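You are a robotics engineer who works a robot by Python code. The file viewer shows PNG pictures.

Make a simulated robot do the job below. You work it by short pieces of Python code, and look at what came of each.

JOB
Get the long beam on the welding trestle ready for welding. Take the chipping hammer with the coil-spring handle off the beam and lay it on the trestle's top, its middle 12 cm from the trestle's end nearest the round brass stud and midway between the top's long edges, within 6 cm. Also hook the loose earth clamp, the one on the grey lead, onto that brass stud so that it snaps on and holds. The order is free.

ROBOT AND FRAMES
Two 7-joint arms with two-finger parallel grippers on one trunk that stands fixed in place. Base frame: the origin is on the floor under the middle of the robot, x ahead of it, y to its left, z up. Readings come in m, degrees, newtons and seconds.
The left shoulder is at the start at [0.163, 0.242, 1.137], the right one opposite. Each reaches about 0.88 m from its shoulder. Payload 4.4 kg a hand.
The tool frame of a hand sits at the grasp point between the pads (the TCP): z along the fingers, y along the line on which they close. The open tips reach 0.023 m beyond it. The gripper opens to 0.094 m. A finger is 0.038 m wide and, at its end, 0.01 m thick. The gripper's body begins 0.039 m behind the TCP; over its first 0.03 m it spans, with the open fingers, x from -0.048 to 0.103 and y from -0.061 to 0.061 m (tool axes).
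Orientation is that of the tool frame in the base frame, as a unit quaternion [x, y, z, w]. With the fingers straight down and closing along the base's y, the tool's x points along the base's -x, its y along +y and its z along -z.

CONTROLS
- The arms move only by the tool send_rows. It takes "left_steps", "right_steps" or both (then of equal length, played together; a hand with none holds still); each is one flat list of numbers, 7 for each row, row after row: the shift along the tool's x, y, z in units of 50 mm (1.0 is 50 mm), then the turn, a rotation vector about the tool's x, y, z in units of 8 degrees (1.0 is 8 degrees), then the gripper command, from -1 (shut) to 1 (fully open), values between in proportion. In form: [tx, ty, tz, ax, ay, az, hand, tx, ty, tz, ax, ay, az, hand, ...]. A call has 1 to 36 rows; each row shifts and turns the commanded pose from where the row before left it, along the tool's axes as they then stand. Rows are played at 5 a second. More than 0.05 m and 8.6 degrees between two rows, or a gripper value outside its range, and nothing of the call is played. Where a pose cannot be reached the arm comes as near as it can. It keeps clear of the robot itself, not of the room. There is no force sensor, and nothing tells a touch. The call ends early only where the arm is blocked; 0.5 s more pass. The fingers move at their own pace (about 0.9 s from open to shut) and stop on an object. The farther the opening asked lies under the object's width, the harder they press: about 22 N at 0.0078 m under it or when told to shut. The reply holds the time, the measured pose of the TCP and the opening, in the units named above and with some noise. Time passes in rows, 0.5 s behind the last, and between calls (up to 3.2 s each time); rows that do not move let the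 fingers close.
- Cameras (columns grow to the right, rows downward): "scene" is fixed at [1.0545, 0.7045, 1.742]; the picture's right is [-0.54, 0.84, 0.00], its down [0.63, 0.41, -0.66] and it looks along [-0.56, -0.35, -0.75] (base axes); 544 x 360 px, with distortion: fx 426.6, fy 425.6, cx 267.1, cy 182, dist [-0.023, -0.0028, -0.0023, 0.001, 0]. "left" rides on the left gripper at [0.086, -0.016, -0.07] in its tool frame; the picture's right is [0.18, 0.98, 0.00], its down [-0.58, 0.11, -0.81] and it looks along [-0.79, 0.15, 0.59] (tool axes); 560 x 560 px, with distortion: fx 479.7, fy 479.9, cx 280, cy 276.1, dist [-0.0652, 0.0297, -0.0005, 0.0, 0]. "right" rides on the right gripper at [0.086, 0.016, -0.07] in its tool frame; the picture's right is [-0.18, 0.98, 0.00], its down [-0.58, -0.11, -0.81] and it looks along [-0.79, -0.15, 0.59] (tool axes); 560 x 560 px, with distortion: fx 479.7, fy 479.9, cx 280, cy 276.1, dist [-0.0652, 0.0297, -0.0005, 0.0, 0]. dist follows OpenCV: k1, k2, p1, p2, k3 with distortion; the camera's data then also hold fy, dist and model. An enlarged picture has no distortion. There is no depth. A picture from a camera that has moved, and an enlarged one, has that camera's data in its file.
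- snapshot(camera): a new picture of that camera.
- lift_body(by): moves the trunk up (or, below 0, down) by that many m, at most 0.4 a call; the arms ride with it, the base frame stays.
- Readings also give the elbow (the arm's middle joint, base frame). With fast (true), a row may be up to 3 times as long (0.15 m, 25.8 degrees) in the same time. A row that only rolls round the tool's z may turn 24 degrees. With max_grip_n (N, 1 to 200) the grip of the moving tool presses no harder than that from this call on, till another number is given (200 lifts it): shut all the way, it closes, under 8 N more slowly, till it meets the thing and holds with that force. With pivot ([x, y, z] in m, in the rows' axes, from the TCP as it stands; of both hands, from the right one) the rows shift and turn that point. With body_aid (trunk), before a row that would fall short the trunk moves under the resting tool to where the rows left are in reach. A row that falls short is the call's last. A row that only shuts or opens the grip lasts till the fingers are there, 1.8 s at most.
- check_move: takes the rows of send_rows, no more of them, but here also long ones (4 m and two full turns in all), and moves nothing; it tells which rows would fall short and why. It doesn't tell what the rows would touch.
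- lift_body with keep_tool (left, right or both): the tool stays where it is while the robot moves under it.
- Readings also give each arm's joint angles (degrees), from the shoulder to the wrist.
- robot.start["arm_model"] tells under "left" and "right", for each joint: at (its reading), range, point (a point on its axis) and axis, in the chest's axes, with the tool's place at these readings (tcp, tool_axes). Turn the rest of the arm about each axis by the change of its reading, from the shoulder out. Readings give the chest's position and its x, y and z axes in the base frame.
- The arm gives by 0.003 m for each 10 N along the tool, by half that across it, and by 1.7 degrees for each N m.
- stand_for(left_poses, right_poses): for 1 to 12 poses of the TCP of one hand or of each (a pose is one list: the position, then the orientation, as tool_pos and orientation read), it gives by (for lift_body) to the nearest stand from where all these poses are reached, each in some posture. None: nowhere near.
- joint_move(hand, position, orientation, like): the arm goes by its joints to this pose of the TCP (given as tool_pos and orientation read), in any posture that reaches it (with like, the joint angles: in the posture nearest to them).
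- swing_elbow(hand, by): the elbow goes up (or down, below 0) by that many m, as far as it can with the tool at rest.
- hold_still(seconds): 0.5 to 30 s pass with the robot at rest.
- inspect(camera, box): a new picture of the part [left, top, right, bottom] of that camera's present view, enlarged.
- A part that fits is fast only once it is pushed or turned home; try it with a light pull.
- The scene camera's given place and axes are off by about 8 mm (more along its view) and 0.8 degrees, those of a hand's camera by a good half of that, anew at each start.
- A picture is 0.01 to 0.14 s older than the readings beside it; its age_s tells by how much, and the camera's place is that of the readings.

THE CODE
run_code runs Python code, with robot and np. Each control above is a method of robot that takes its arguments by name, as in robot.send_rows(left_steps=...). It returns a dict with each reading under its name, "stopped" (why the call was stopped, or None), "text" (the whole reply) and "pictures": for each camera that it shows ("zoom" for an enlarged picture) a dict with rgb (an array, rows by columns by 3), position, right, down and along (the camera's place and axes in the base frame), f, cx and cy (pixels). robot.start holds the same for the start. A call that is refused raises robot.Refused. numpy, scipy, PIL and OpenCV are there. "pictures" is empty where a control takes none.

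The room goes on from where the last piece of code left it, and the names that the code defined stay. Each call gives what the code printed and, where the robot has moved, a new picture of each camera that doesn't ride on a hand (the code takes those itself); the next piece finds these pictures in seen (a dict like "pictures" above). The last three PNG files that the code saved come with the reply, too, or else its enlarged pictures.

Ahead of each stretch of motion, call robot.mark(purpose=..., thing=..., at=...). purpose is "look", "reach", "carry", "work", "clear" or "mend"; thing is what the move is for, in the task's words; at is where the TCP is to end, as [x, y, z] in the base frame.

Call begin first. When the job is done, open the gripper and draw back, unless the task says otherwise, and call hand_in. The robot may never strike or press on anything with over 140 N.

Request:
begin()

```text
The code runs in /workdir/runs/start0.
clock: 0.0
left_tool_pos: [0.4558, 0.4434, 1.1715]
left_orientation: [-0.001, 1.0, -0.001, 0.001]
left_gripper_width: 0.094
left_joint angles: [54.0, 138.9, -31.0, 122.0, 131.2, -76.9, 16.3]
left_elbow: [0.1175, 0.5181, 1.3904]
right_tool_pos: [0.4564, 0.0583, 1.2379]
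right_orientation: [0.0, 1.0, 0.0, 0.0]
right_gripper_width: 0.0939
right_joint angles: [128.4, 38.1, -56.8, 108.5, -62.6, 104.0, -74.3]
right_elbow: [0.517, -0.2662, 1.3023]
trunk travel left (down, up): [-0.15, 0.238]
chest position: [0.1241, -0.0001, 1.1426]
chest axes: [[0.931, 0.0004, -0.365], [-0.0004, 1.0, 0.0], [0.365, 0.0001, 0.931]]
at 0 s; pictures: scene
```

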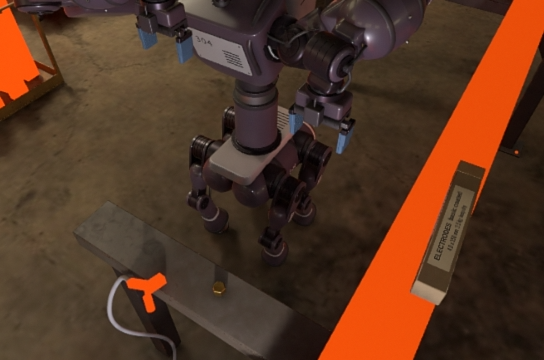

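```python
import json
from PIL import Image
print({k:(v if k not in('pictures','arm_model') else '...') for k,v in robot.start.items()})
print(robot.start['arm_model'])
def save(p,name,scale=1):
    im=Image.fromarray(np.asarray(p['rgb']).astype(np.uint8))
    if scale!=1: im=im.resize((int(im.width*scale),int(im.height*scale)),Image.LANCZOS)
    im.save(name)
P={}
for c in ['scene','left','right']:
    r=robot.snapshot(camera=c)
    p=r['pictures'][c]; P[c]=p
    print(c,{k:v for k,v in p.items() if k!='rgb'})
    save(p,c+'.png',2 if c=='scene' else 1.5)
```

```text
{'stopped': None, 'text': 'clock: 0.0\nleft_tool_pos: [0.4558, 0.4434, 1.1715]\nleft_orientation: [-0.001, 1.0, -0.001, 0.001]\nleft_gripper_width: 0.094\nleft_joint angles: [54.0, 138.9, -31.0, 122.0, 131.2, -76.9, 16.3]\nleft_elbow: [0.1175, 0.5181, 1.3904]\nright_tool_pos: [0.4564, 0.0583, 1.2379]\nright_orientation: [0.0, 1.0, 0.0, 0.0]\nright_gripper_width: 0.0939\nright_joint angles: [128.4, 38.1, -56.8, 108.5, -62.6, 104.0, -74.3]\nright_elbow: [0.517, -0.2662, 1.3023]\ntrunk travel left (down, up): [-0.15, 0.238]\nchest position: [0.1241, -0.0001, 1.1426]\nchest axes: [[0.931, 0.0004, -0.365], [-0.0004, 1.0, 0.0], [0.365, 0.0001, 0.931]]', 'clock': 0.0, 'left_tool_pos': [0.4558, 0.4434, 1.1715], 'left_orientation': [-0.001, 1.0, -0.001, 0.001], 'left_gripper_width': 0.094, 'left_joint angles': [54.0, 138.9, -31.0, 122.0, 131.2, -76.9, 16.3], 'left_elbow': [0.1175, 0.5181, 1.3904], 'right_tool_pos': [0.4564, 0.0583, 1.2379], 'right_orientation': [0.0, 1.0, 0.0, 0.0], 'right_gripper_width': 0.0939, 'right_joint angles': [128.4, 38.1, -56.8, 108.5, -62.6, 104.0, -74.3], 'right_elbow': [0.517, -0.2662, 1.3023], 'trunk travel left (down, up)': [-0.15, 0.238], 'chest position': [0.1241, -0.0001, 1.1426],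 'chest axes': [[0.931, 0.0004, -0.365], [-0.0004, 1.0, 0.0], [0.365, 0.0001, 0.931]], 'pictures': '...', 'arm_model': '...'}
{'left': {'at': [54.03, 138.86, -30.99, 122.03, 131.21, -76.92, 16.34], 'range': [[-66.0, 170.0], [-23.0, 147.0], [-147.0, 147.0], [2.0, 144.0], [-164.0, 164.0], [-115.0, 115.0], [-172.0, 172.0]], 'point': [[0.02, 0.1708, 0.0], [0.0377, 0.2421, 0.0086], [-0.0101, 0.3232, 0.07], [-0.0942, 0.5165, 0.2288], [0.0141, 0.5078, 0.2664], [0.2381, 0.4436, 0.2973], [0.2582, 0.4436, 0.2461]], 'axis': [[0.0, -0.9553, -0.2955], [0.5873, -0.2392, 0.7732], [0.425, -0.7219, -0.5461], [0.288, 0.6798, -0.6745], [-0.9529, 0.2732, -0.1315], [-0.2611, -0.9599, -0.1023], [-0.3659, 0.0004, 0.9307]], 'slides': [False, False, False, False, False, False, False], 'tcp': [0.2974, 0.4436, 0.1465], 'tool_axes': [[-0.9307, -0.001, -0.3659], [-0.0008, 1.0, -0.0007], [0.3659, -0.0004, -0.9307]]}, 'right': {'at': [128.36, 38.09, -56.76, 108.47, -62.63, 103.99, -74.3], 'range': [[-66.0, 170.0], [-23.0, 147.0], [-147.0, 147.0], [2.0, 144.0], [-164.0, 164.0], [-115.0, 115.0], [-172.0, 172.0]], 'point': [[0.02, -0.1708, 0.0], [0.0371, -0.2343, 0.0338], [0.1194, -0.2534, 0.1079], [0.308, -0.2684, 0.292], [0.2922, -0.1608, 0.3297], [0.2139, 0.0587, 0.3601], [0.234, 0.0587, 0.3089]], 'axis': [[0.0, -0.9553, 0.2955], [0.6206, -0.2317, -0.7491], [0.7325, -0.1695, 0.6593], [-0.6724, -0.3313, 0.6619], [-0.3329, 0.9341, 0.1294], [-0.8962, -0.2707, -0.3514], [0.365, 0.0001, -0.931]], 'slides': [False, False, False, False, False, False, False], 'tcp': [0.2731, 0.0587, 0.2093], 'tool_axes': [[-0.931, 0.0, -0.365], [-0.0001, 1.0, 0.0001], [0.365, 0.0001, -0.931]]}}
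scene {'position': array([1.0545, 0.7045, 1.742 ]), 'right': array([-0.5386,  0.8426,  0.    ]), 'down': array([ 0.6336,  0.405 , -0.6592]), 'along': array([-0.5554, -0.355 , -0.752 ]), 'f': 426.6, 'cx': 267.1, 'cy': 182.0, 'fy': 425.6, 'dist': array([-0.023 , -0.0028, -0.0023,  0.001 ,  0.    ]), 'model': 'radial', 'age_s': 0.051}
left {'position': array([0.3684, 0.4267, 1.241 ]), 'right': array([-1.857e-01,  9.826e-01,  3.000e-04]), 'down': array([0.5804, 0.1095, 0.8069]), 'along': array([ 0.7928,  0.1501, -0.5907]), 'f': 479.7, 'cx': 280.0, 'cy': 276.1, 'fy': 479.9, 'dist': array([-0.0652,  0.0297, -0.0005,  0.    ,  0.    ]), 'model': 'radial', 'age_s': 0.049}
right {'position': array([0.3695, 0.0759, 1.3106]), 'right': array([1.831e-01, 9.831e-01, 5.000e-04]), 'down': array([ 0.5818, -0.1088,  0.806 ]), 'along': array([ 0.7924, -0.1472, -0.5919]), 'f': 479.7, 'cx': 280.0, 'cy': 276.1, 'fy': 479.9, 'dist': array([-0.0652,  0.0297, -0.0005,  0.    ,  0.    ]), 'model': 'radial', 'age_s': 0.032}
at 0 s; pictures: scene.png, left.png, right.png
```

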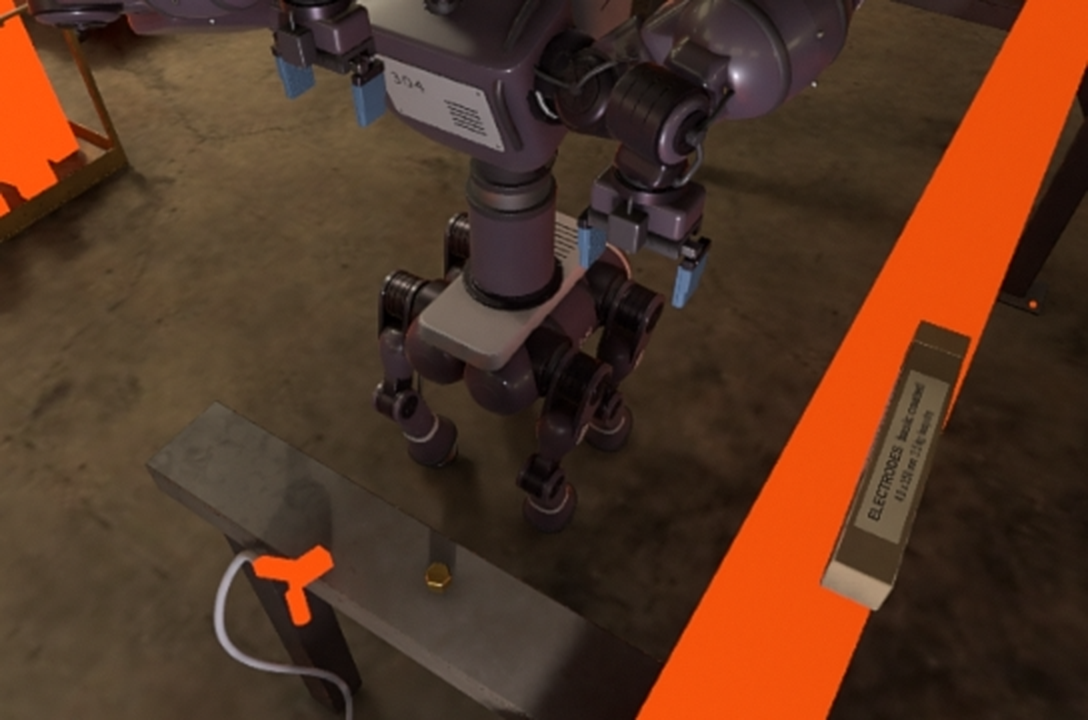

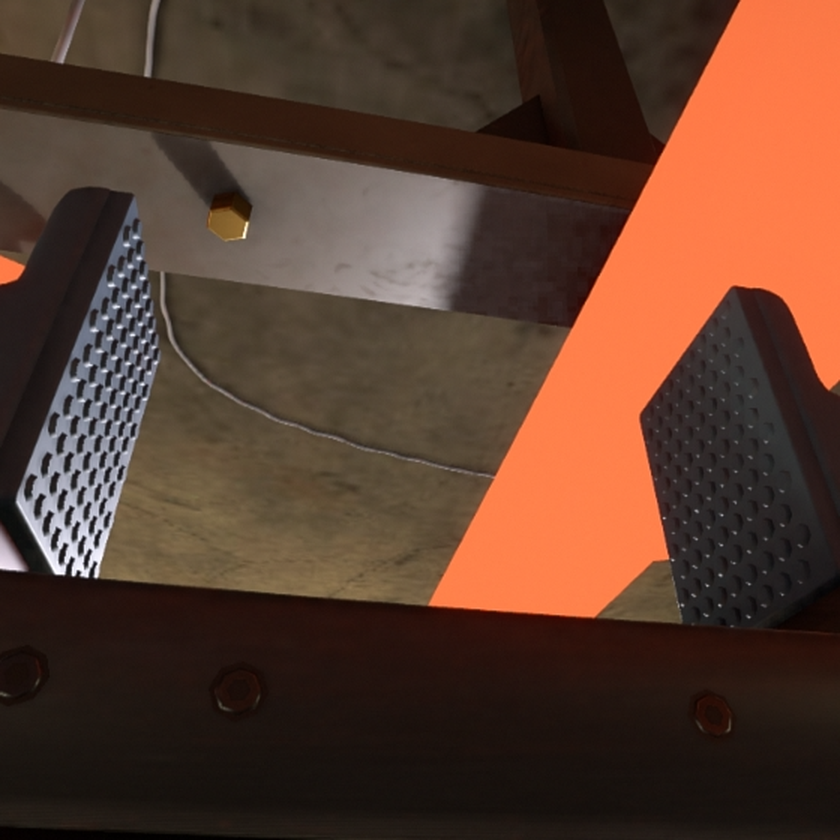

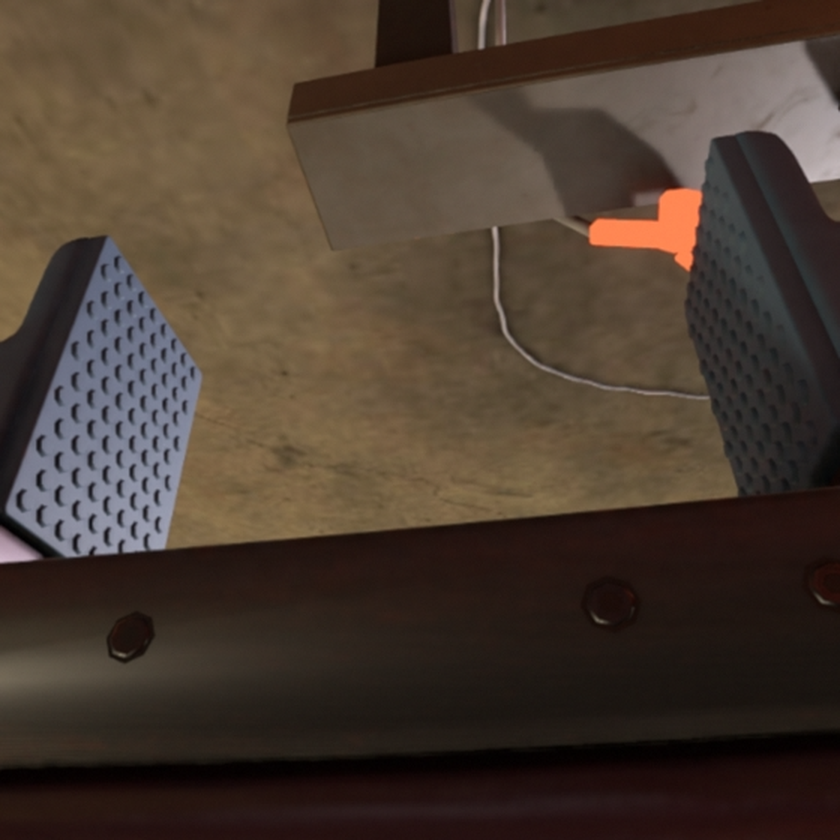

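```python
Z={}
r=robot.inspect(camera='scene',box=[100,240,250,340]); Z['s1']=r['pictures']['zoom']; save(Z['s1'],'z1.png')
print({k:v for k,v in Z['s1'].items() if k!='rgb'},Z['s1']['rgb'].shape)
r=robot.inspect(camera='scene',box=[364,0,544,160]); Z['s2']=r['pictures']['zoom']; save(Z['s2'],'z2.png')
r=robot.inspect(camera='right',box=[350,80,500,230]); Z['r1']=r['pictures']['zoom']; save(Z['r1'],'z3.png')
```

```text
{'position': array([1.0545, 0.7045, 1.742 ]), 'right': array([-0.5386,  0.8426,  0.    ]), 'down': array([ 0.6336,  0.405 , -0.6592]), 'along': array([-0.5554, -0.355 , -0.752 ]), 'f': 1498.4, 'cx': 598.4, 'cy': -204.5, 'age_s': 0.051} (358, 544, 3)
at 0 s; pictures: z1.png, z2.png, z3.png
```

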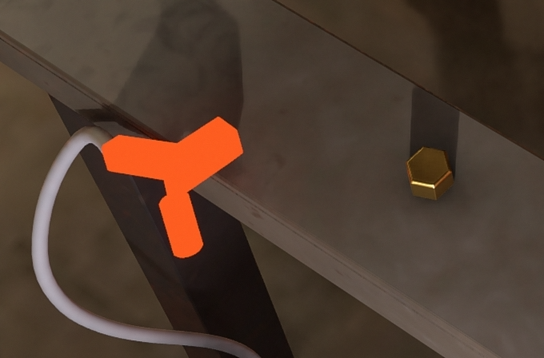

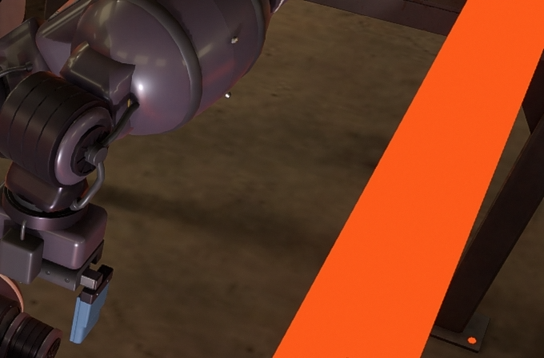

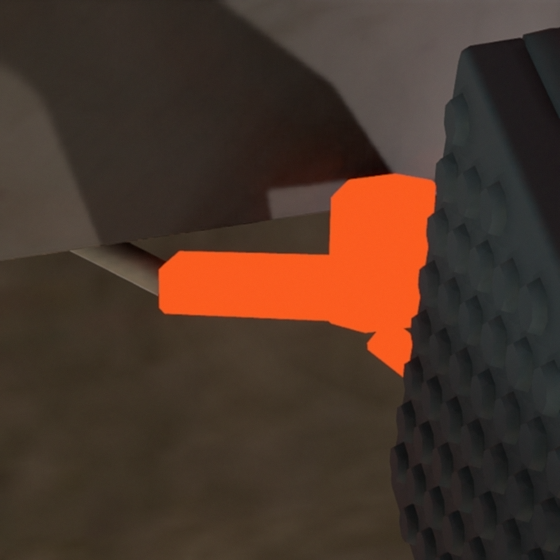

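```python
import cv2
from scipy.spatial.transform import Rotation as R
np.set_printoptions(precision=4,suppress=True)
def KD(p):
    K=np.array([[p['f'],0,p['cx']],[0,p.get('fy',p['f']),p['cy']],[0,0,1.]])
    d=np.array(p['dist'],float) if 'dist' in p else np.zeros(5)
    return K,d
def Rm(p):
    M=np.array([p['right'],p['down'],p['along']],float)
    u,s,vt=np.linalg.svd(M); return u@vt
def ray(p,uv):
    K,d=KD(p)
    x=cv2.undistortPoints(np.array([[uv]],float),K,d)[0,0]
    v=Rm(p).T@np.array([x[0],x[1],1]); return np.array(p['position'],float),v/np.linalg.norm(v)
def proj(p,X):
    K,d=KD(p); X=np.atleast_2d(np.array(X,float))
    Xc=(X-p['position'])@Rm(p).T
    return cv2.projectPoints(Xc,np.zeros(3),np.zeros(3),K,d)[0][:,0]
def onz(p,uv,z):
    o,v=ray(p,uv); return o+v*(z-o[2])/v[2]
def tri(*obs):
    A=np.zeros((3,3));b=np.zeros(3);rs=[]
    for p,uv in obs:
        o,v=ray(p,uv); M=np.eye(3)-np.outer(v,v); A+=M; b+=M@o; rs.append((o,M))
    X=np.linalg.solve(A,b); return X,[round(float(np.linalg.norm(M@(X-o))),4) for o,M in rs]
S,L,Rr=P['scene'],P['left'],P['right']
print('stud top',tri((Z['s1'],(429,166)),(L,(231/1.5,222/1.5))))
print('corner near',tri((S,(108.5,200.5)),(Rr,(288/1.5,123/1.5))))
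print('corner far',tri((S,(73.5,232)),(Rr,(332/1.5,249/1.5))))
print('clamp lead end',tri((Z['s1'],(106,152)),(Z['r1'],(163,285))))
r=robot.inspect(camera='left',box=[90,80,220,210]); Z['l1']=r['pictures']['zoom']; save(Z['l1'],'z1.png')
r=robot.inspect(camera='scene',box=[384,140,544,320]); Z['s3']=r['pictures']['zoom']; save(Z['s3'],'z2.png')
r=robot.inspect(camera='scene',box=[110,255,200,330]); Z['s4']=r['pictures']['zoom']; save(Z['s4'],'z3.png',1.5)
```

```text
stud top (array([0.7176, 0.3555, 0.8297]), [0.0001, 0.0001])
corner near (array([ 0.6596, -0.0834,  0.7974]), [0.0005, 0.0005])
corner far (array([ 0.7885, -0.0837,  0.7975]), [0.0008, 0.0008])
clamp lead end (array([0.8165, 0.1494, 0.7961]), [0.0023, 0.0023])
at 0 s; pictures: z1.png, z2.png, z3.png
```

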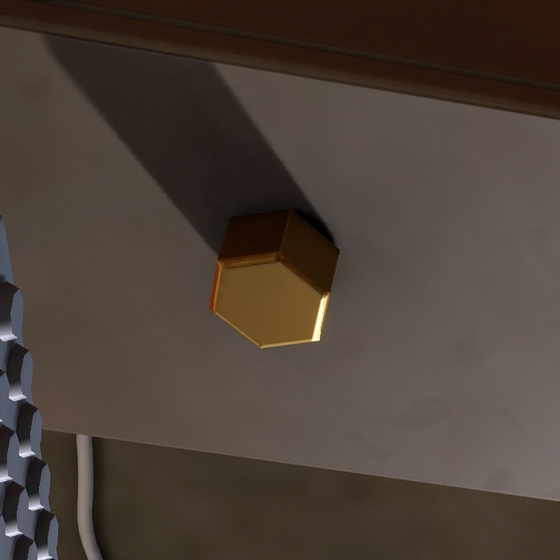

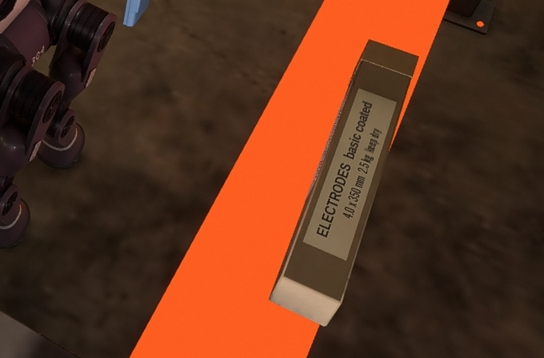

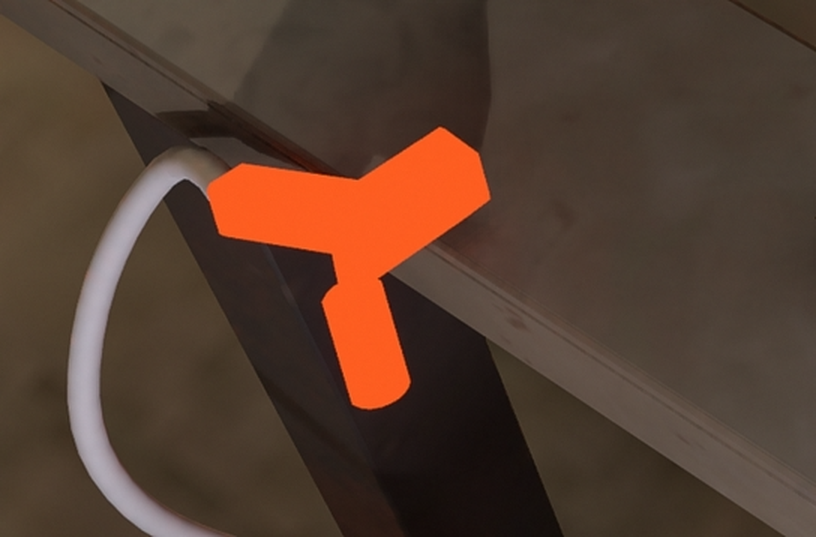

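```python
def enh(p,name,scale=1.5):
    a=np.asarray(p['rgb']).astype(float)
    m=(a[...,0]>230)&(a[...,2]<120)
    mu=np.median(a[m],0); print(mu,a[m].std(0))
    b=cv2.GaussianBlur(a,(0,0),1.0)
    o=np.clip(128+(b-mu)*12,0,255)
    im=Image.fromarray(o.astype(np.uint8)); im.resize((int(im.width*scale),int(im.height*scale))).save(name)
enh(S,'z1.png',2); enh(Z['s4'],'z2.png'); enh(L,'z3.png')
def plane(p,a,b):
    o,v=ray(p,a); _,w=ray(p,b); n=np.cross(v,w); n/=np.linalg.norm(n); return n,n@o
def line2(A,B):
    d=np.cross(A[0],B[0]); d/=np.linalg.norm(d)
    x=np.linalg.solve(np.array([A[0],B[0],[1,0,0]]),[A[1],B[1],0.6]); return x,d
print(line2(plane(S,(637/2,718/2),(1025/2,2/2)),plane(L,(740/1.5,2/1.5),(430/1.5,603/1.5))))
for z in [0.8,0.85,0.9,0.95,1.0]:
    print(z,[onz(S,uv,z) for uv in [(637/2,718/2),(1025/2,1),(828/2,718/2),(1087/2,100/2)]])
```

```text
[239.  79.  10.] [6.2886 3.2905 2.4695]
[253.  93.  33.] [2.934  1.8929 3.314 ]
[255. 126.  74.] [1.8177 2.9186 2.3859]
(array([0.6   , 0.6308, 0.8352]), array([-1.    , -0.0017, -0.0037]))
0.8 [array([0.7291, 0.6281, 0.8   ]), array([-1.2302,  0.6253,  0.8   ]), array([0.6186, 0.8029, 0.8   ]), array([-0.8517,  0.8246,  0.8   ])]
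0.85 [array([0.7463, 0.6322, 0.85  ]), array([-1.1089,  0.6295,  0.85  ]), array([0.6417, 0.7976, 0.85  ]), array([-0.7505,  0.8182,  0.85  ])]
0.9 [array([0.7636, 0.6362, 0.9   ]), array([-0.9876,  0.6337,  0.9   ]), array([0.6649, 0.7924, 0.9   ]), array([-0.6493,  0.8118,  0.9   ])]
0.95 [array([0.7809, 0.6403, 0.95  ]), array([-0.8664,  0.6379,  0.95  ]), array([0.688 , 0.7872, 0.95  ]), array([-0.5482,  0.8055,  0.95  ])]
1.0 [array([0.7982, 0.6443, 1.    ]), array([-0.7451,  0.6421,  1.    ]), array([0.7111, 0.782 , 1.    ]), array([-0.447 ,  0.7991,  1.    ])]
at 0 s; pictures: z1.png, z2.png, z3.png
```

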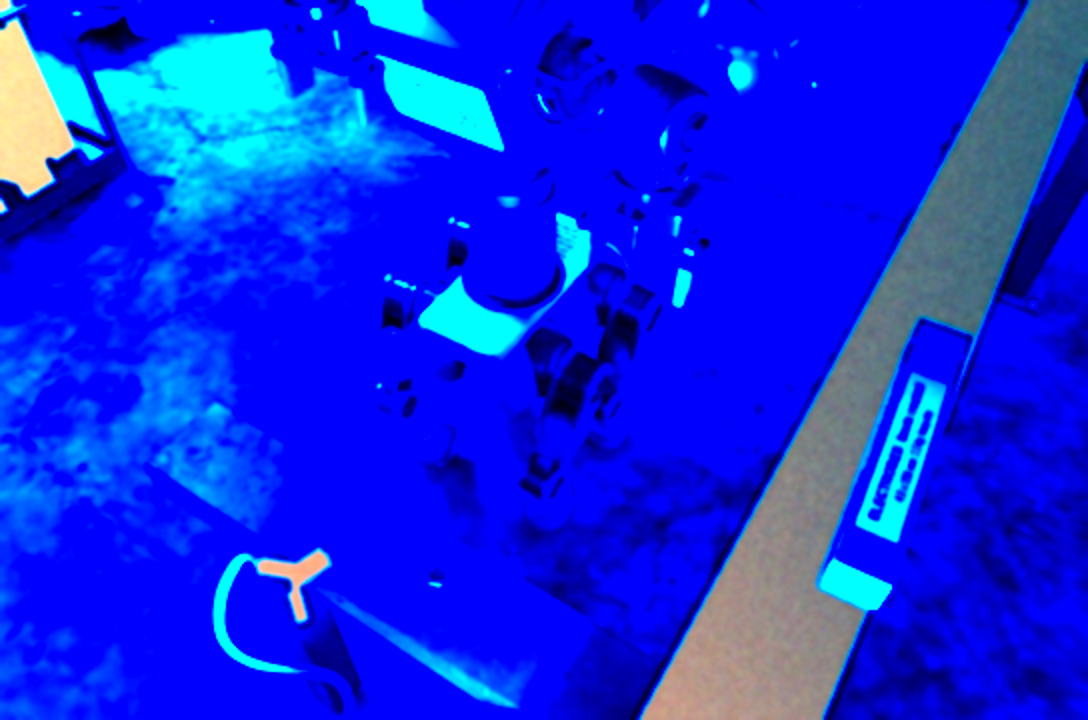

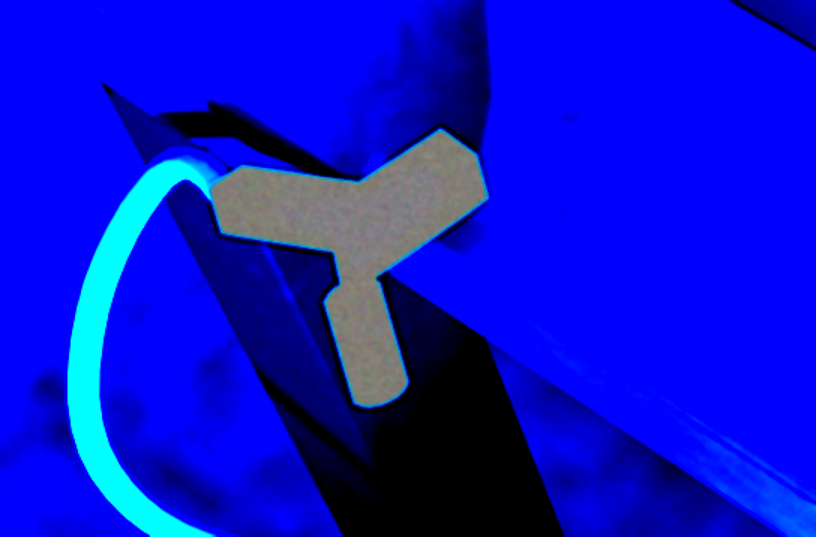

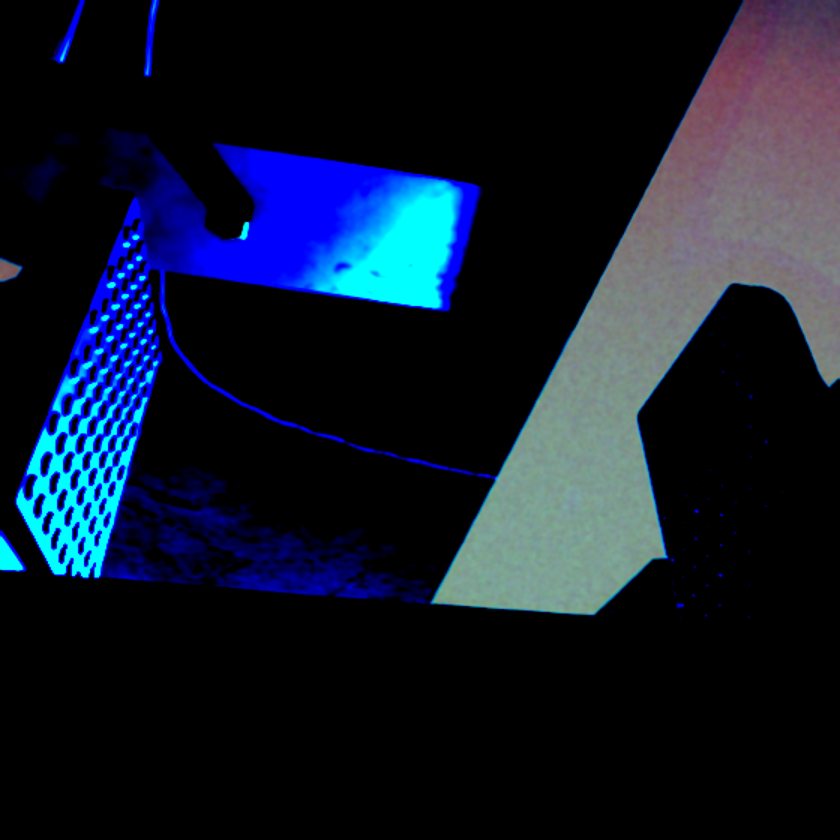

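```python
r=robot.inspect(camera='scene',box=[410,170,500,260]); Z['s5']=r['pictures']['zoom']; save(Z['s5'],'z1.png',1.5)
r=robot.inspect(camera='left',box=[330,180,560,430]); Z['l2']=r['pictures']['zoom']; save(Z['l2'],'z2.png',1.5)
r=robot.inspect(camera='scene',box=[0,0,130,130]); Z['s6']=r['pictures']['zoom']; save(Z['s6'],'z3.png',1.5)
print(line2(plane(S,(828/2,718/2),(1087/2,55/2)),plane(L,(595/1.5,615/1.5),(655/1.5,560/1.5))))
for uv in [(595/1.5,615/1.5),(655/1.5,560/1.5),(830/1.5,385/1.5),(839/1.5,1),(740/1.5,1)]:
    print([onz(L,uv,z) for z in (0.95,1.0,1.05)])
for uv in [(920,320),(970,337),(893,590),(830,560),(821,582),(876,610)]:
    print([onz(S,np.array(uv)/2,z) for z in (0.95,1.0,1.05,1.1)])
```

```text
(array([0.6   , 0.7884, 0.9345]), array([ 0.9999,  0.0072, -0.0152]))
[array([1.0976, 0.7646, 0.95  ]), array([0.9723, 0.7065, 1.    ]), array([0.847 , 0.6485, 1.05  ])]
[array([0.95  , 0.7662, 0.95  ]), array([0.85  , 0.7079, 1.    ]), array([0.7501, 0.6495, 1.05  ])]
[array([0.6769, 0.7608, 0.95  ]), array([0.6239, 0.7034, 1.    ]), array([0.5709, 0.646 , 1.05  ])]
[array([0.4606, 0.6109, 0.95  ]), array([0.4447, 0.5793, 1.    ]), array([0.4289, 0.5476, 1.05  ])]
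[array([0.4685, 0.5727, 0.95  ]), array([0.4513, 0.5476, 1.    ]), array([0.4341, 0.5225, 1.05  ])]
[array([0.1365, 0.7116, 0.95  ]), array([0.1945, 0.7111, 1.    ]), array([0.2524, 0.7107, 1.05  ]), array([0.3104, 0.7102, 1.1   ])]
[array([0.1323, 0.7745, 0.95  ]), array([0.1905, 0.7701, 1.    ]), array([0.2488, 0.7657, 1.05  ]), array([0.307 , 0.7613, 1.1   ])]
[array([0.5312, 0.7982, 0.95  ]), array([0.5642, 0.7923, 1.    ]), array([0.5972, 0.7863, 1.05  ]), array([0.6303, 0.7804, 1.1   ])]
[array([0.5327, 0.7326, 0.95  ]), array([0.5656, 0.7308, 1.    ]), array([0.5986, 0.7291, 1.05  ]), array([0.6315, 0.7273, 1.1   ])]
[array([0.5615, 0.7335, 0.95  ]), array([0.5926, 0.7317, 1.    ]), array([0.6237, 0.7299, 1.05  ]), array([0.6548, 0.728 , 1.1   ])]
[array([0.5614, 0.7905, 0.95  ]), array([0.5926, 0.7851, 1.    ]), array([0.6237, 0.7796, 1.05  ]), array([0.6548, 0.7742, 1.1   ])]
at 0 s; pictures: z1.png, z2.png, z3.png
```

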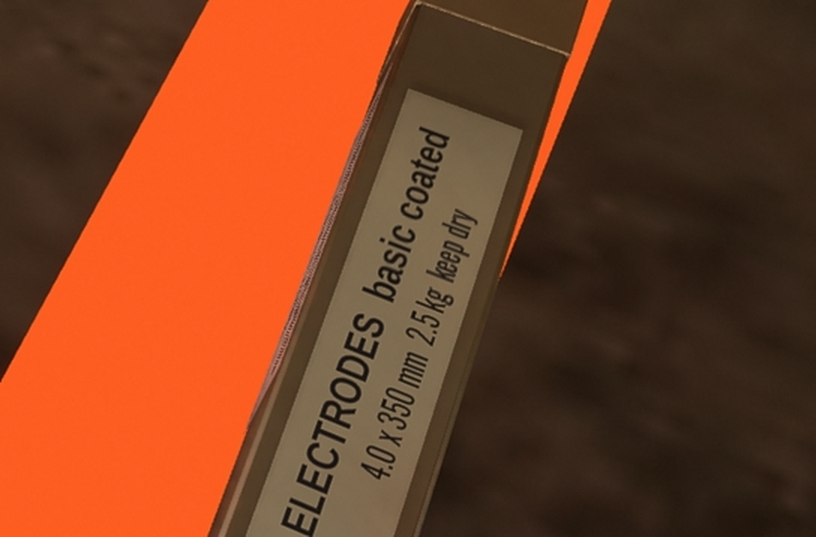

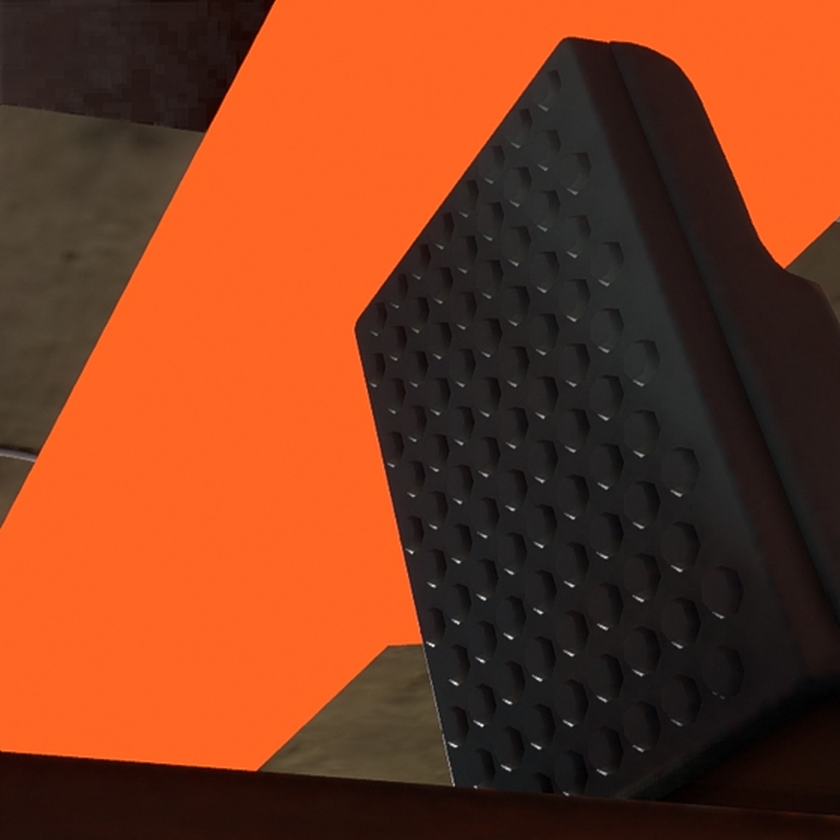

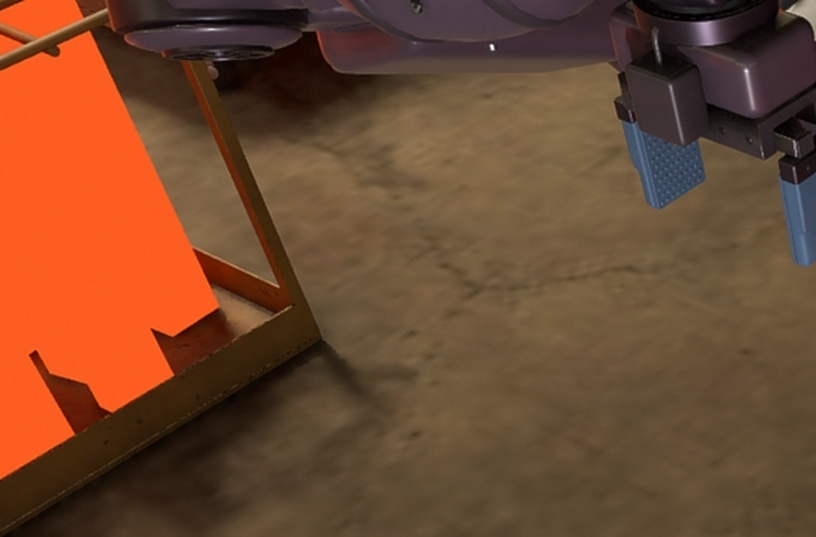

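```python
from PIL import ImageDraw
def overlay(p,lines,name,scale=1.5,col=(0,255,0)):
    im=Image.fromarray(np.asarray(p['rgb']).astype(np.uint8)); im=im.resize((int(im.width*scale),int(im.height*scale)),Image.LANCZOS)
    d=ImageDraw.Draw(im)
    for ln in lines:
        ln=np.array(ln,float)
        pts=np.vstack([np.linspace(ln[i],ln[i+1],8) for i in range(len(ln)-1)])
        pts=pts[((pts-p['position'])@np.array(p['along']))>0.02]
        if len(pts)<2: continue
        uv=(proj(p,pts)+0.5)*scale
        d.line([tuple(x) for x in uv],fill=col,width=1)
    im.save(name)
lines=[[(x,0.64,0.94),(x,0.785,0.94)] for x in np.arange(0.5,1.21,0.1)]+[[(0.5,y,0.94),(1.2,y,0.94)] for y in (0.64,0.785)]
overlay(L,lines,'z1.png'); overlay(S,[[(x,0.64,0.94),(x,0.785,0.94)] for x in np.arange(0.0,0.81,0.1)],'z2.png',2)
print(tri((Z['s4'],(460/1.5,150/1.5)),(Z['r1'],(390,185))))
print(tri((Z['s4'],(350/1.5,290/1.5)),(Z['r1'],(385,340))))
```

```text
(array([0.7652, 0.2206, 0.8212]), [0.0015, 0.0015])
(array([0.8265, 0.226 , 0.8277]), [0.0009, 0.0009])
at 0 s; pictures: z1.png, z2.png
```

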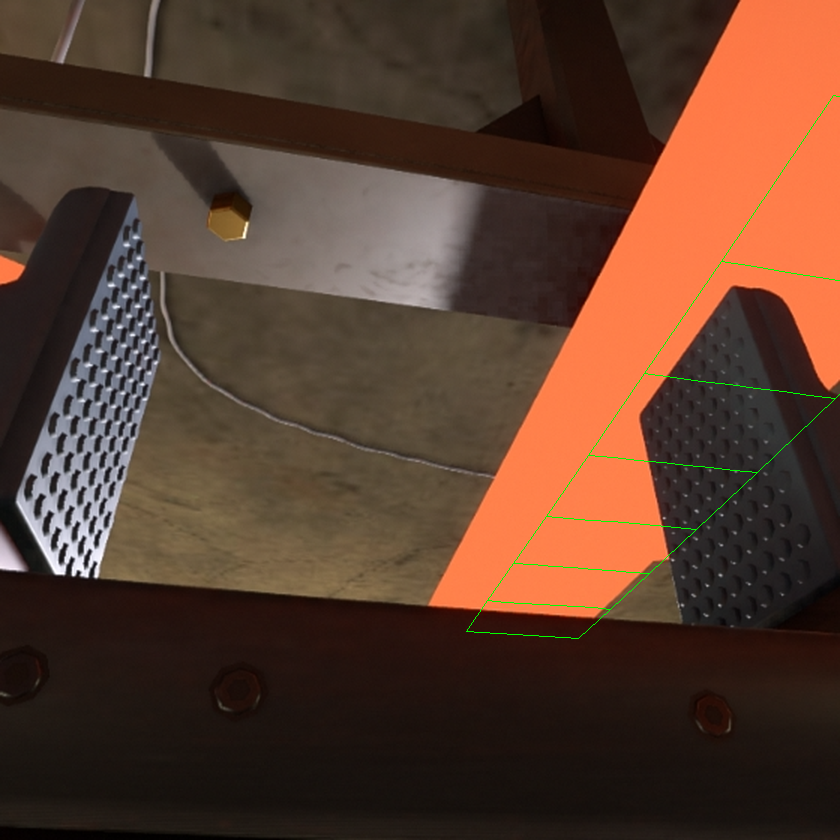

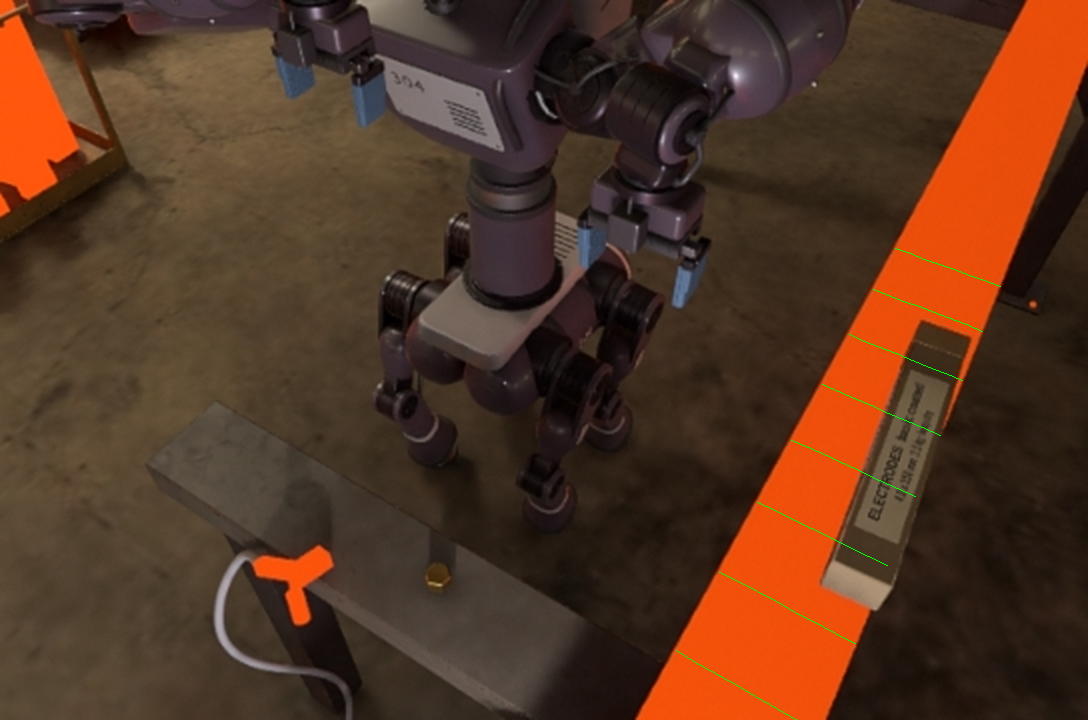

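```python
from scipy.spatial.transform import Slerp
R0=R.from_quat([0,1,0,0])
def ori(yaw=0,tilt=0,roll=0):
    return R.from_euler('z',yaw,degrees=True)*R.from_euler('y',-tilt,degrees=True)*R0*R.from_euler('z',roll,degrees=True)
ST={'last':robot.start}
CMD={h:[np.array(robot.start[h+'_tool_pos']),R.from_quat(robot.start[h+'_orientation']),1.0] for h in('left','right')}
def plan(hand,wps,step=0.035,ang=6.5,ease=True,smooth=0):
    """wps: list of (pos,rot,grip) -> list of poses, eased along the whole path"""
    p,r,g=CMD[hand]
    K=[(p,r,g)]+[(np.array(a,float),b,c) for a,b,c in wps]
    c=[0]
    for a,b in zip(K[:-1],K[1:]):
        c.append(c[-1]+max(np.linalg.norm(b[0]-a[0])/step,np.degrees((a[1].inv()*b[1]).magnitude())/ang,1e-3))
    c=np.array(c); T=c[-1]
    n=int(np.ceil(T+(2 if ease and T>2 else 0)))
    w=np.ones(n)
    if ease and n>4: w[0]=w[-1]=0.33; w[1]=w[-2]=0.67
    s=np.cumsum(w)/w.sum()*T; s[-1]=T
    sl=Slerp(c,R.concatenate([k[1] for k in K])); PP=np.array([k[0] for k in K])
    def pos(t): return np.array([np.interp(t,c,PP[:,i]) for i in range(3)])
    out=[]
    for t in s:
        t=min(t,T); h=min(smooth,t,T-t)
        pp=np.mean([pos(u) for u in np.linspace(t-h,t+h,9)],0)
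        out.append((pp,sl(t),float(np.interp(t,c,[k[2] for k in K]))))
    return out
def rows(hand,poses):
    p,r,g=CMD[hand]; o=[]
    for q,s,gg in poses:
        o+=list(r.inv().apply(q-p)/0.05)+list(np.degrees((r.inv()*s).as_rotvec())/8)+[gg]
        p,r=q,s
    return [float(x) for x in o]
def check(hand,poses):
    r=robot.check_move(**{hand+'_steps':rows(hand,poses)}); print(r['text']); return r
def play(hand,poses,**kw):
    for i in range(0,len(poses),36):
        ch=poses[i:i+36]
        r=robot.send_rows(**{hand+'_steps':rows(hand,ch)},**kw); ST['last']=r
        mp=np.array(r[hand+'_tool_pos']); mr=R.from_quat(r[hand+'_orientation'])
        print('stopped:',r['stopped'],'pos',mp,'err',mp-ch[-1][0],'ang',round(np.degrees((mr.inv()*ch[-1][1]).magnitude()),2),'w',r[hand+'_gripper_width'],'j',r[hand+'_joint angles'],'elbow',r[hand+'_elbow'])
        if r['stopped']:
            print(r['text']); CMD[hand]=[mp,mr,ch[-1][2]]; return r
        CMD[hand]=[ch[-1][0],ch[-1][1],ch[-1][2]]
    return r
def vcam(pos,rot,hand='left'):
    s=1 if hand=='left' else -1
    p=dict(P[hand]); p['position']=np.array(pos)+rot.apply([0.086,-0.016*s,-0.07])
    p['right']=rot.apply([0.184*s,0.983,0]); p['down']=rot.apply([-0.581,0.109*s,-0.807]); p['along']=rot.apply([-0.793,0.148*s,0.591]); return p
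tp,tr=[0.58,0.55,1.13],ori(22,12)
overlay(vcam(tp,tr),lines+[[(0.56,0.73,0.94),(0.56,0.79,0.94),(0.56,0.79,1.0),(0.56,0.73,1.0),(0.56,0.73,0.94)]],'z1.png')
ps=plan('left',[(tp,tr,1.0)]); print(len(ps)); check('left',ps);
```

```text
7
every row is in reach
at 0 s; pictures: scene, z1.png
```

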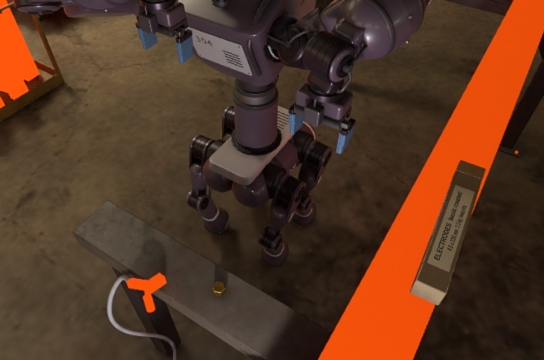

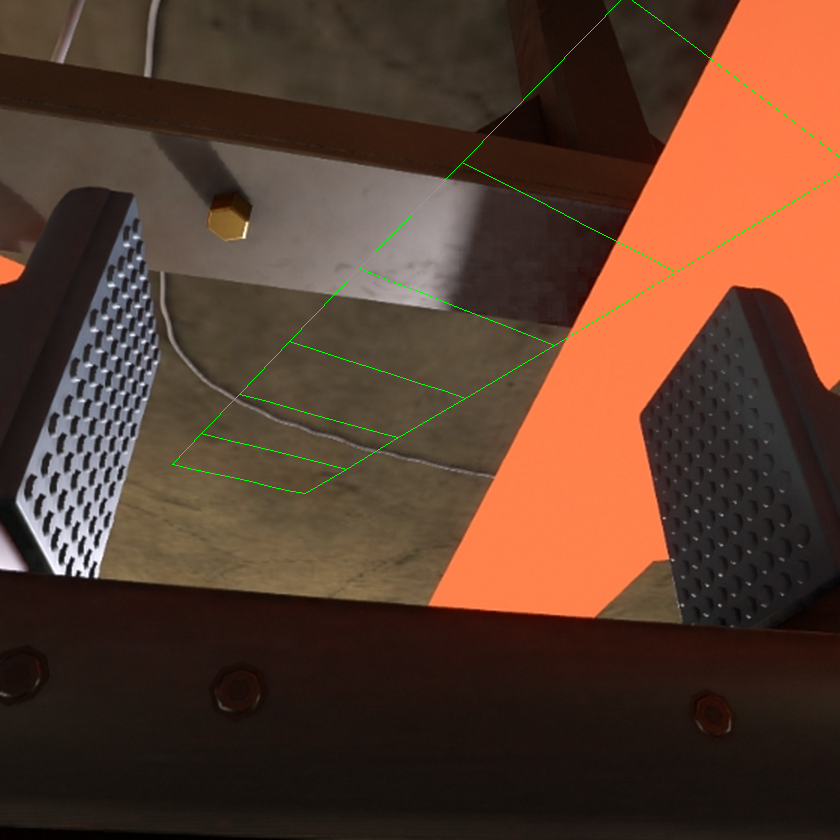

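```python
tp,tr=[0.58,0.55,1.13],ori(25,12)
robot.mark(purpose='look',thing='chipping hammer on the beam',at=tp)
play('left',plan('left',[(tp,tr,1.0)]))
def snap(c,name=None,scale=1.5):
    p=robot.snapshot(camera=c)['pictures'][c]
    if name: save(p,name,scale)
    return p
def zoom(c,box,name=None,scale=1.5):
    p=robot.inspect(camera=c,box=[int(b) for b in box])['pictures']['zoom']
    if name: save(p,name,scale)
    return p
L2=snap('left','z1.png')
```

```text
stopped: None pos [0.5813 0.5498 1.1276] err [ 0.0013 -0.0002 -0.0024] ang 0.43 w 0.094 j [39.3, 118.1, -18.8, 99.7, 108.9, -75.7, 37.3] elbow [0.2061, 0.5782, 1.299]
at 2 s; pictures: scene, z1.png
```

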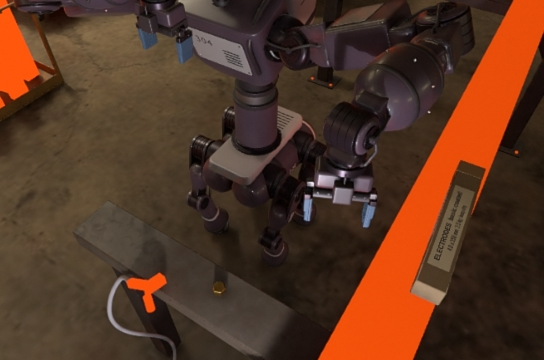

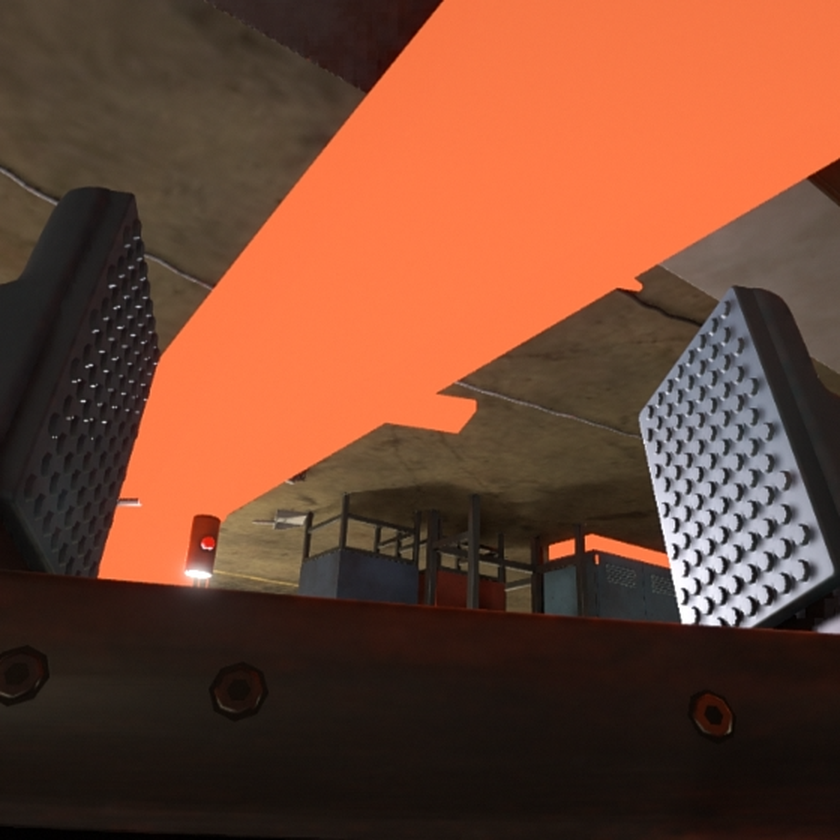

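```python
Z['l3']=zoom('left',[230,220,340,330],'z1.png')
Z['l4']=zoom('left',[380,140,490,250],'z2.png')
Z['l5']=zoom('left',[60,280,230,410],'z3.png')
print(tri((L2,(387/1.5,423/1.5)),(Z['l2'],(390/1.5,645/1.5))))
print(line2(plane(L2,(839/1.5,157/1.5),(230/1.5,515/1.5)),plane(L,(595/1.5,615/1.5),(830/1.5,385/1.5))))
print(line2(plane(L2,(839/1.5,157/1.5),(230/1.5,515/1.5)),plane(S,(828/2,718/2),(1087/2,55/2))))
print(line2(plane(L2,(443/1.5,0),(163/1.5,355/1.5)),plane(L,(740/1.5,2/1.5),(430/1.5,603/1.5))))
for uv in [(387,423),(459,432),(477,403),(440,393)]:
    print([onz(L2,np.array(uv)/1.5,z) for z in (0.94,0.96,0.98)])
for uv in [(640,285),(662,266),(807,180)]:
    print([onz(L2,np.array(uv)/1.5,z) for z in (0.797,0.83)])
```

```text
(array([0.7604, 0.6548, 1.0444]), [0.0008, 0.0008])
(array([0.6   , 0.7015, 1.0015]), array([ 0.9889, -0.1079,  0.1025]))
(array([0.6   , 0.7893, 0.9261]), array([1.    , 0.005 , 0.0056]))
(array([0.6   , 0.6333, 0.8301]), array([ 0.9994,  0.0188, -0.0304]))
[array([0.9621, 0.7776, 0.94  ]), array([0.9232, 0.7539, 0.96  ]), array([0.8843, 0.7301, 0.98  ])]
[array([0.9384, 0.8344, 0.94  ]), array([0.9014, 0.8059, 0.96  ]), array([0.8645, 0.7774, 0.98  ])]
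[array([0.8849, 0.8101, 0.94  ]), array([0.8525, 0.7836, 0.96  ]), array([0.82  , 0.7572, 0.98  ])]
[array([0.8893, 0.7779, 0.94  ]), array([0.8564, 0.7541, 0.96  ]), array([0.8236, 0.7303, 0.98  ])]
[array([0.8311, 0.9553, 0.797 ]), array([0.8023, 0.9155, 0.83  ])]
[array([0.8007, 0.9475, 0.797 ]), array([0.7745, 0.9083, 0.83  ])]
[array([0.6677, 0.9443, 0.797 ]), array([0.6529, 0.9054, 0.83  ])]
at 2 s; pictures: z1.png, z2.png, z3.png
```

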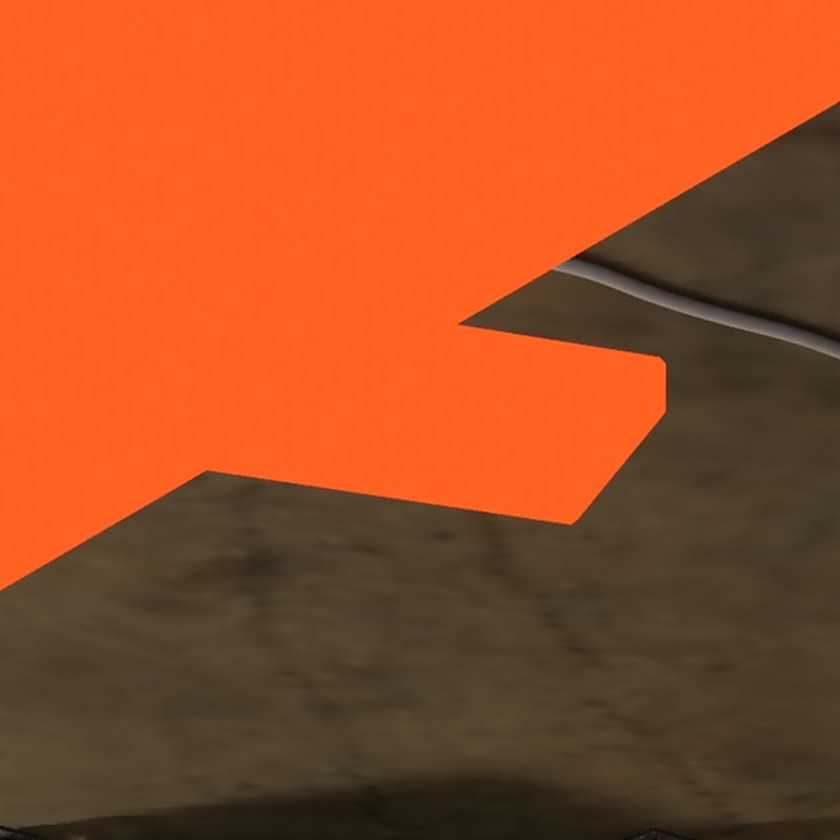

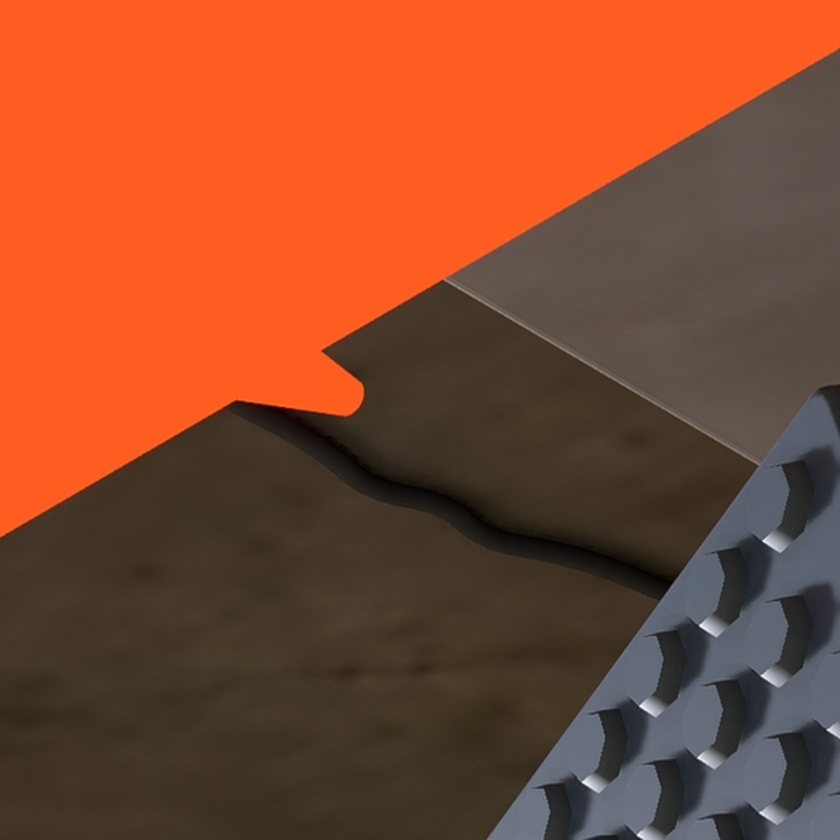

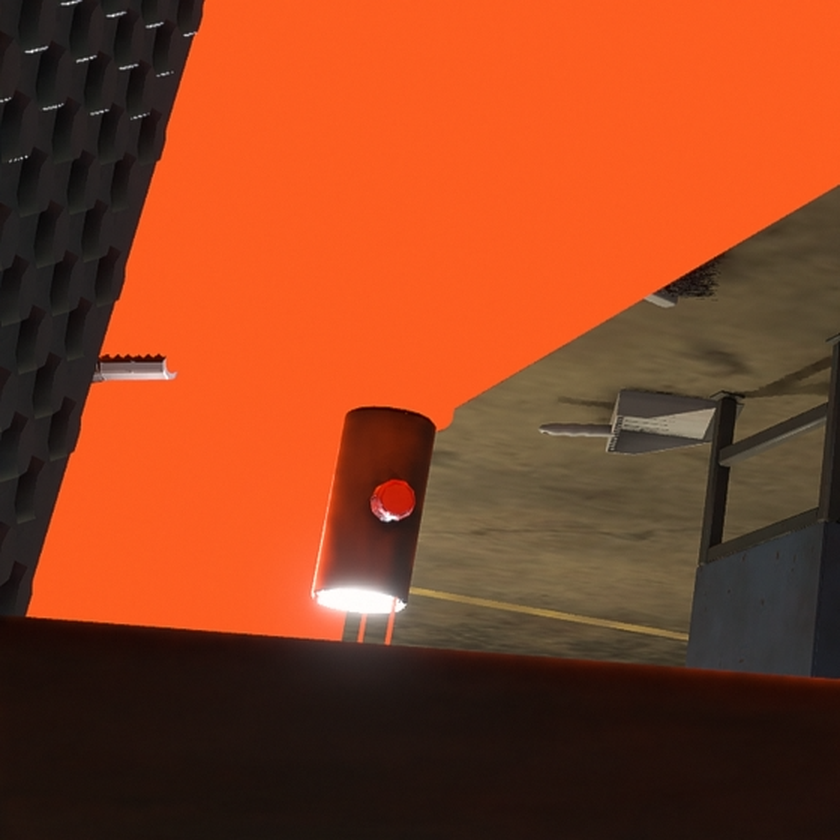

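```python
import time
def avg(c,box=None,n=16):
    A=[]
    for i in range(n):
        p=(robot.inspect(camera=c,box=box)['pictures']['zoom'] if box else robot.snapshot(camera=c)['pictures'][c]); A.append(np.asarray(p['rgb']).astype(float))
    p=dict(p); p['rgb']=np.mean(A,0); print('temporal sd',np.std(A,0).mean()); return p
def flat(p,name,gain=60,sig=1.5,scale=1.5):
    a=np.asarray(p['rgb']).astype(float)
    m=((a[...,0]>230)&(a[...,2]<110)&(a[...,1]<150)).astype(np.uint8); m=cv2.erode(m,np.ones((7,7)))>0
    w=m.astype(float)[...,None]
    def nb(s): return cv2.GaussianBlur(a*w,(0,0),s)/(cv2.GaussianBlur(w[...,0],(0,0),s)[...,None]+1e-6)
    d=(nb(sig)-nb(30))*w
    im=Image.fromarray(np.clip(128+d*gain,0,255).astype(np.uint8)); im.resize((int(im.width*scale),int(im.height*scale))).save(name)
t=time.time()
A1=avg('left',[160,0,560,400]); print(time.time()-t); flat(A1,'z1.png')
A2=avg('scene',[110,255,200,330]); flat(A2,'z2.png')
print(onz(L2,(641/1.5,286/1.5),0.94),onz(L2,(641/1.5,286/1.5),0.95))
```

```text
temporal sd 3.580856927460411
9.34595775604248
temporal sd 0.7293813136365332
[0.7064 0.7838 0.94  ] [0.6976 0.7716 0.95  ]
at 2 s; pictures: z1.png, z2.png
```

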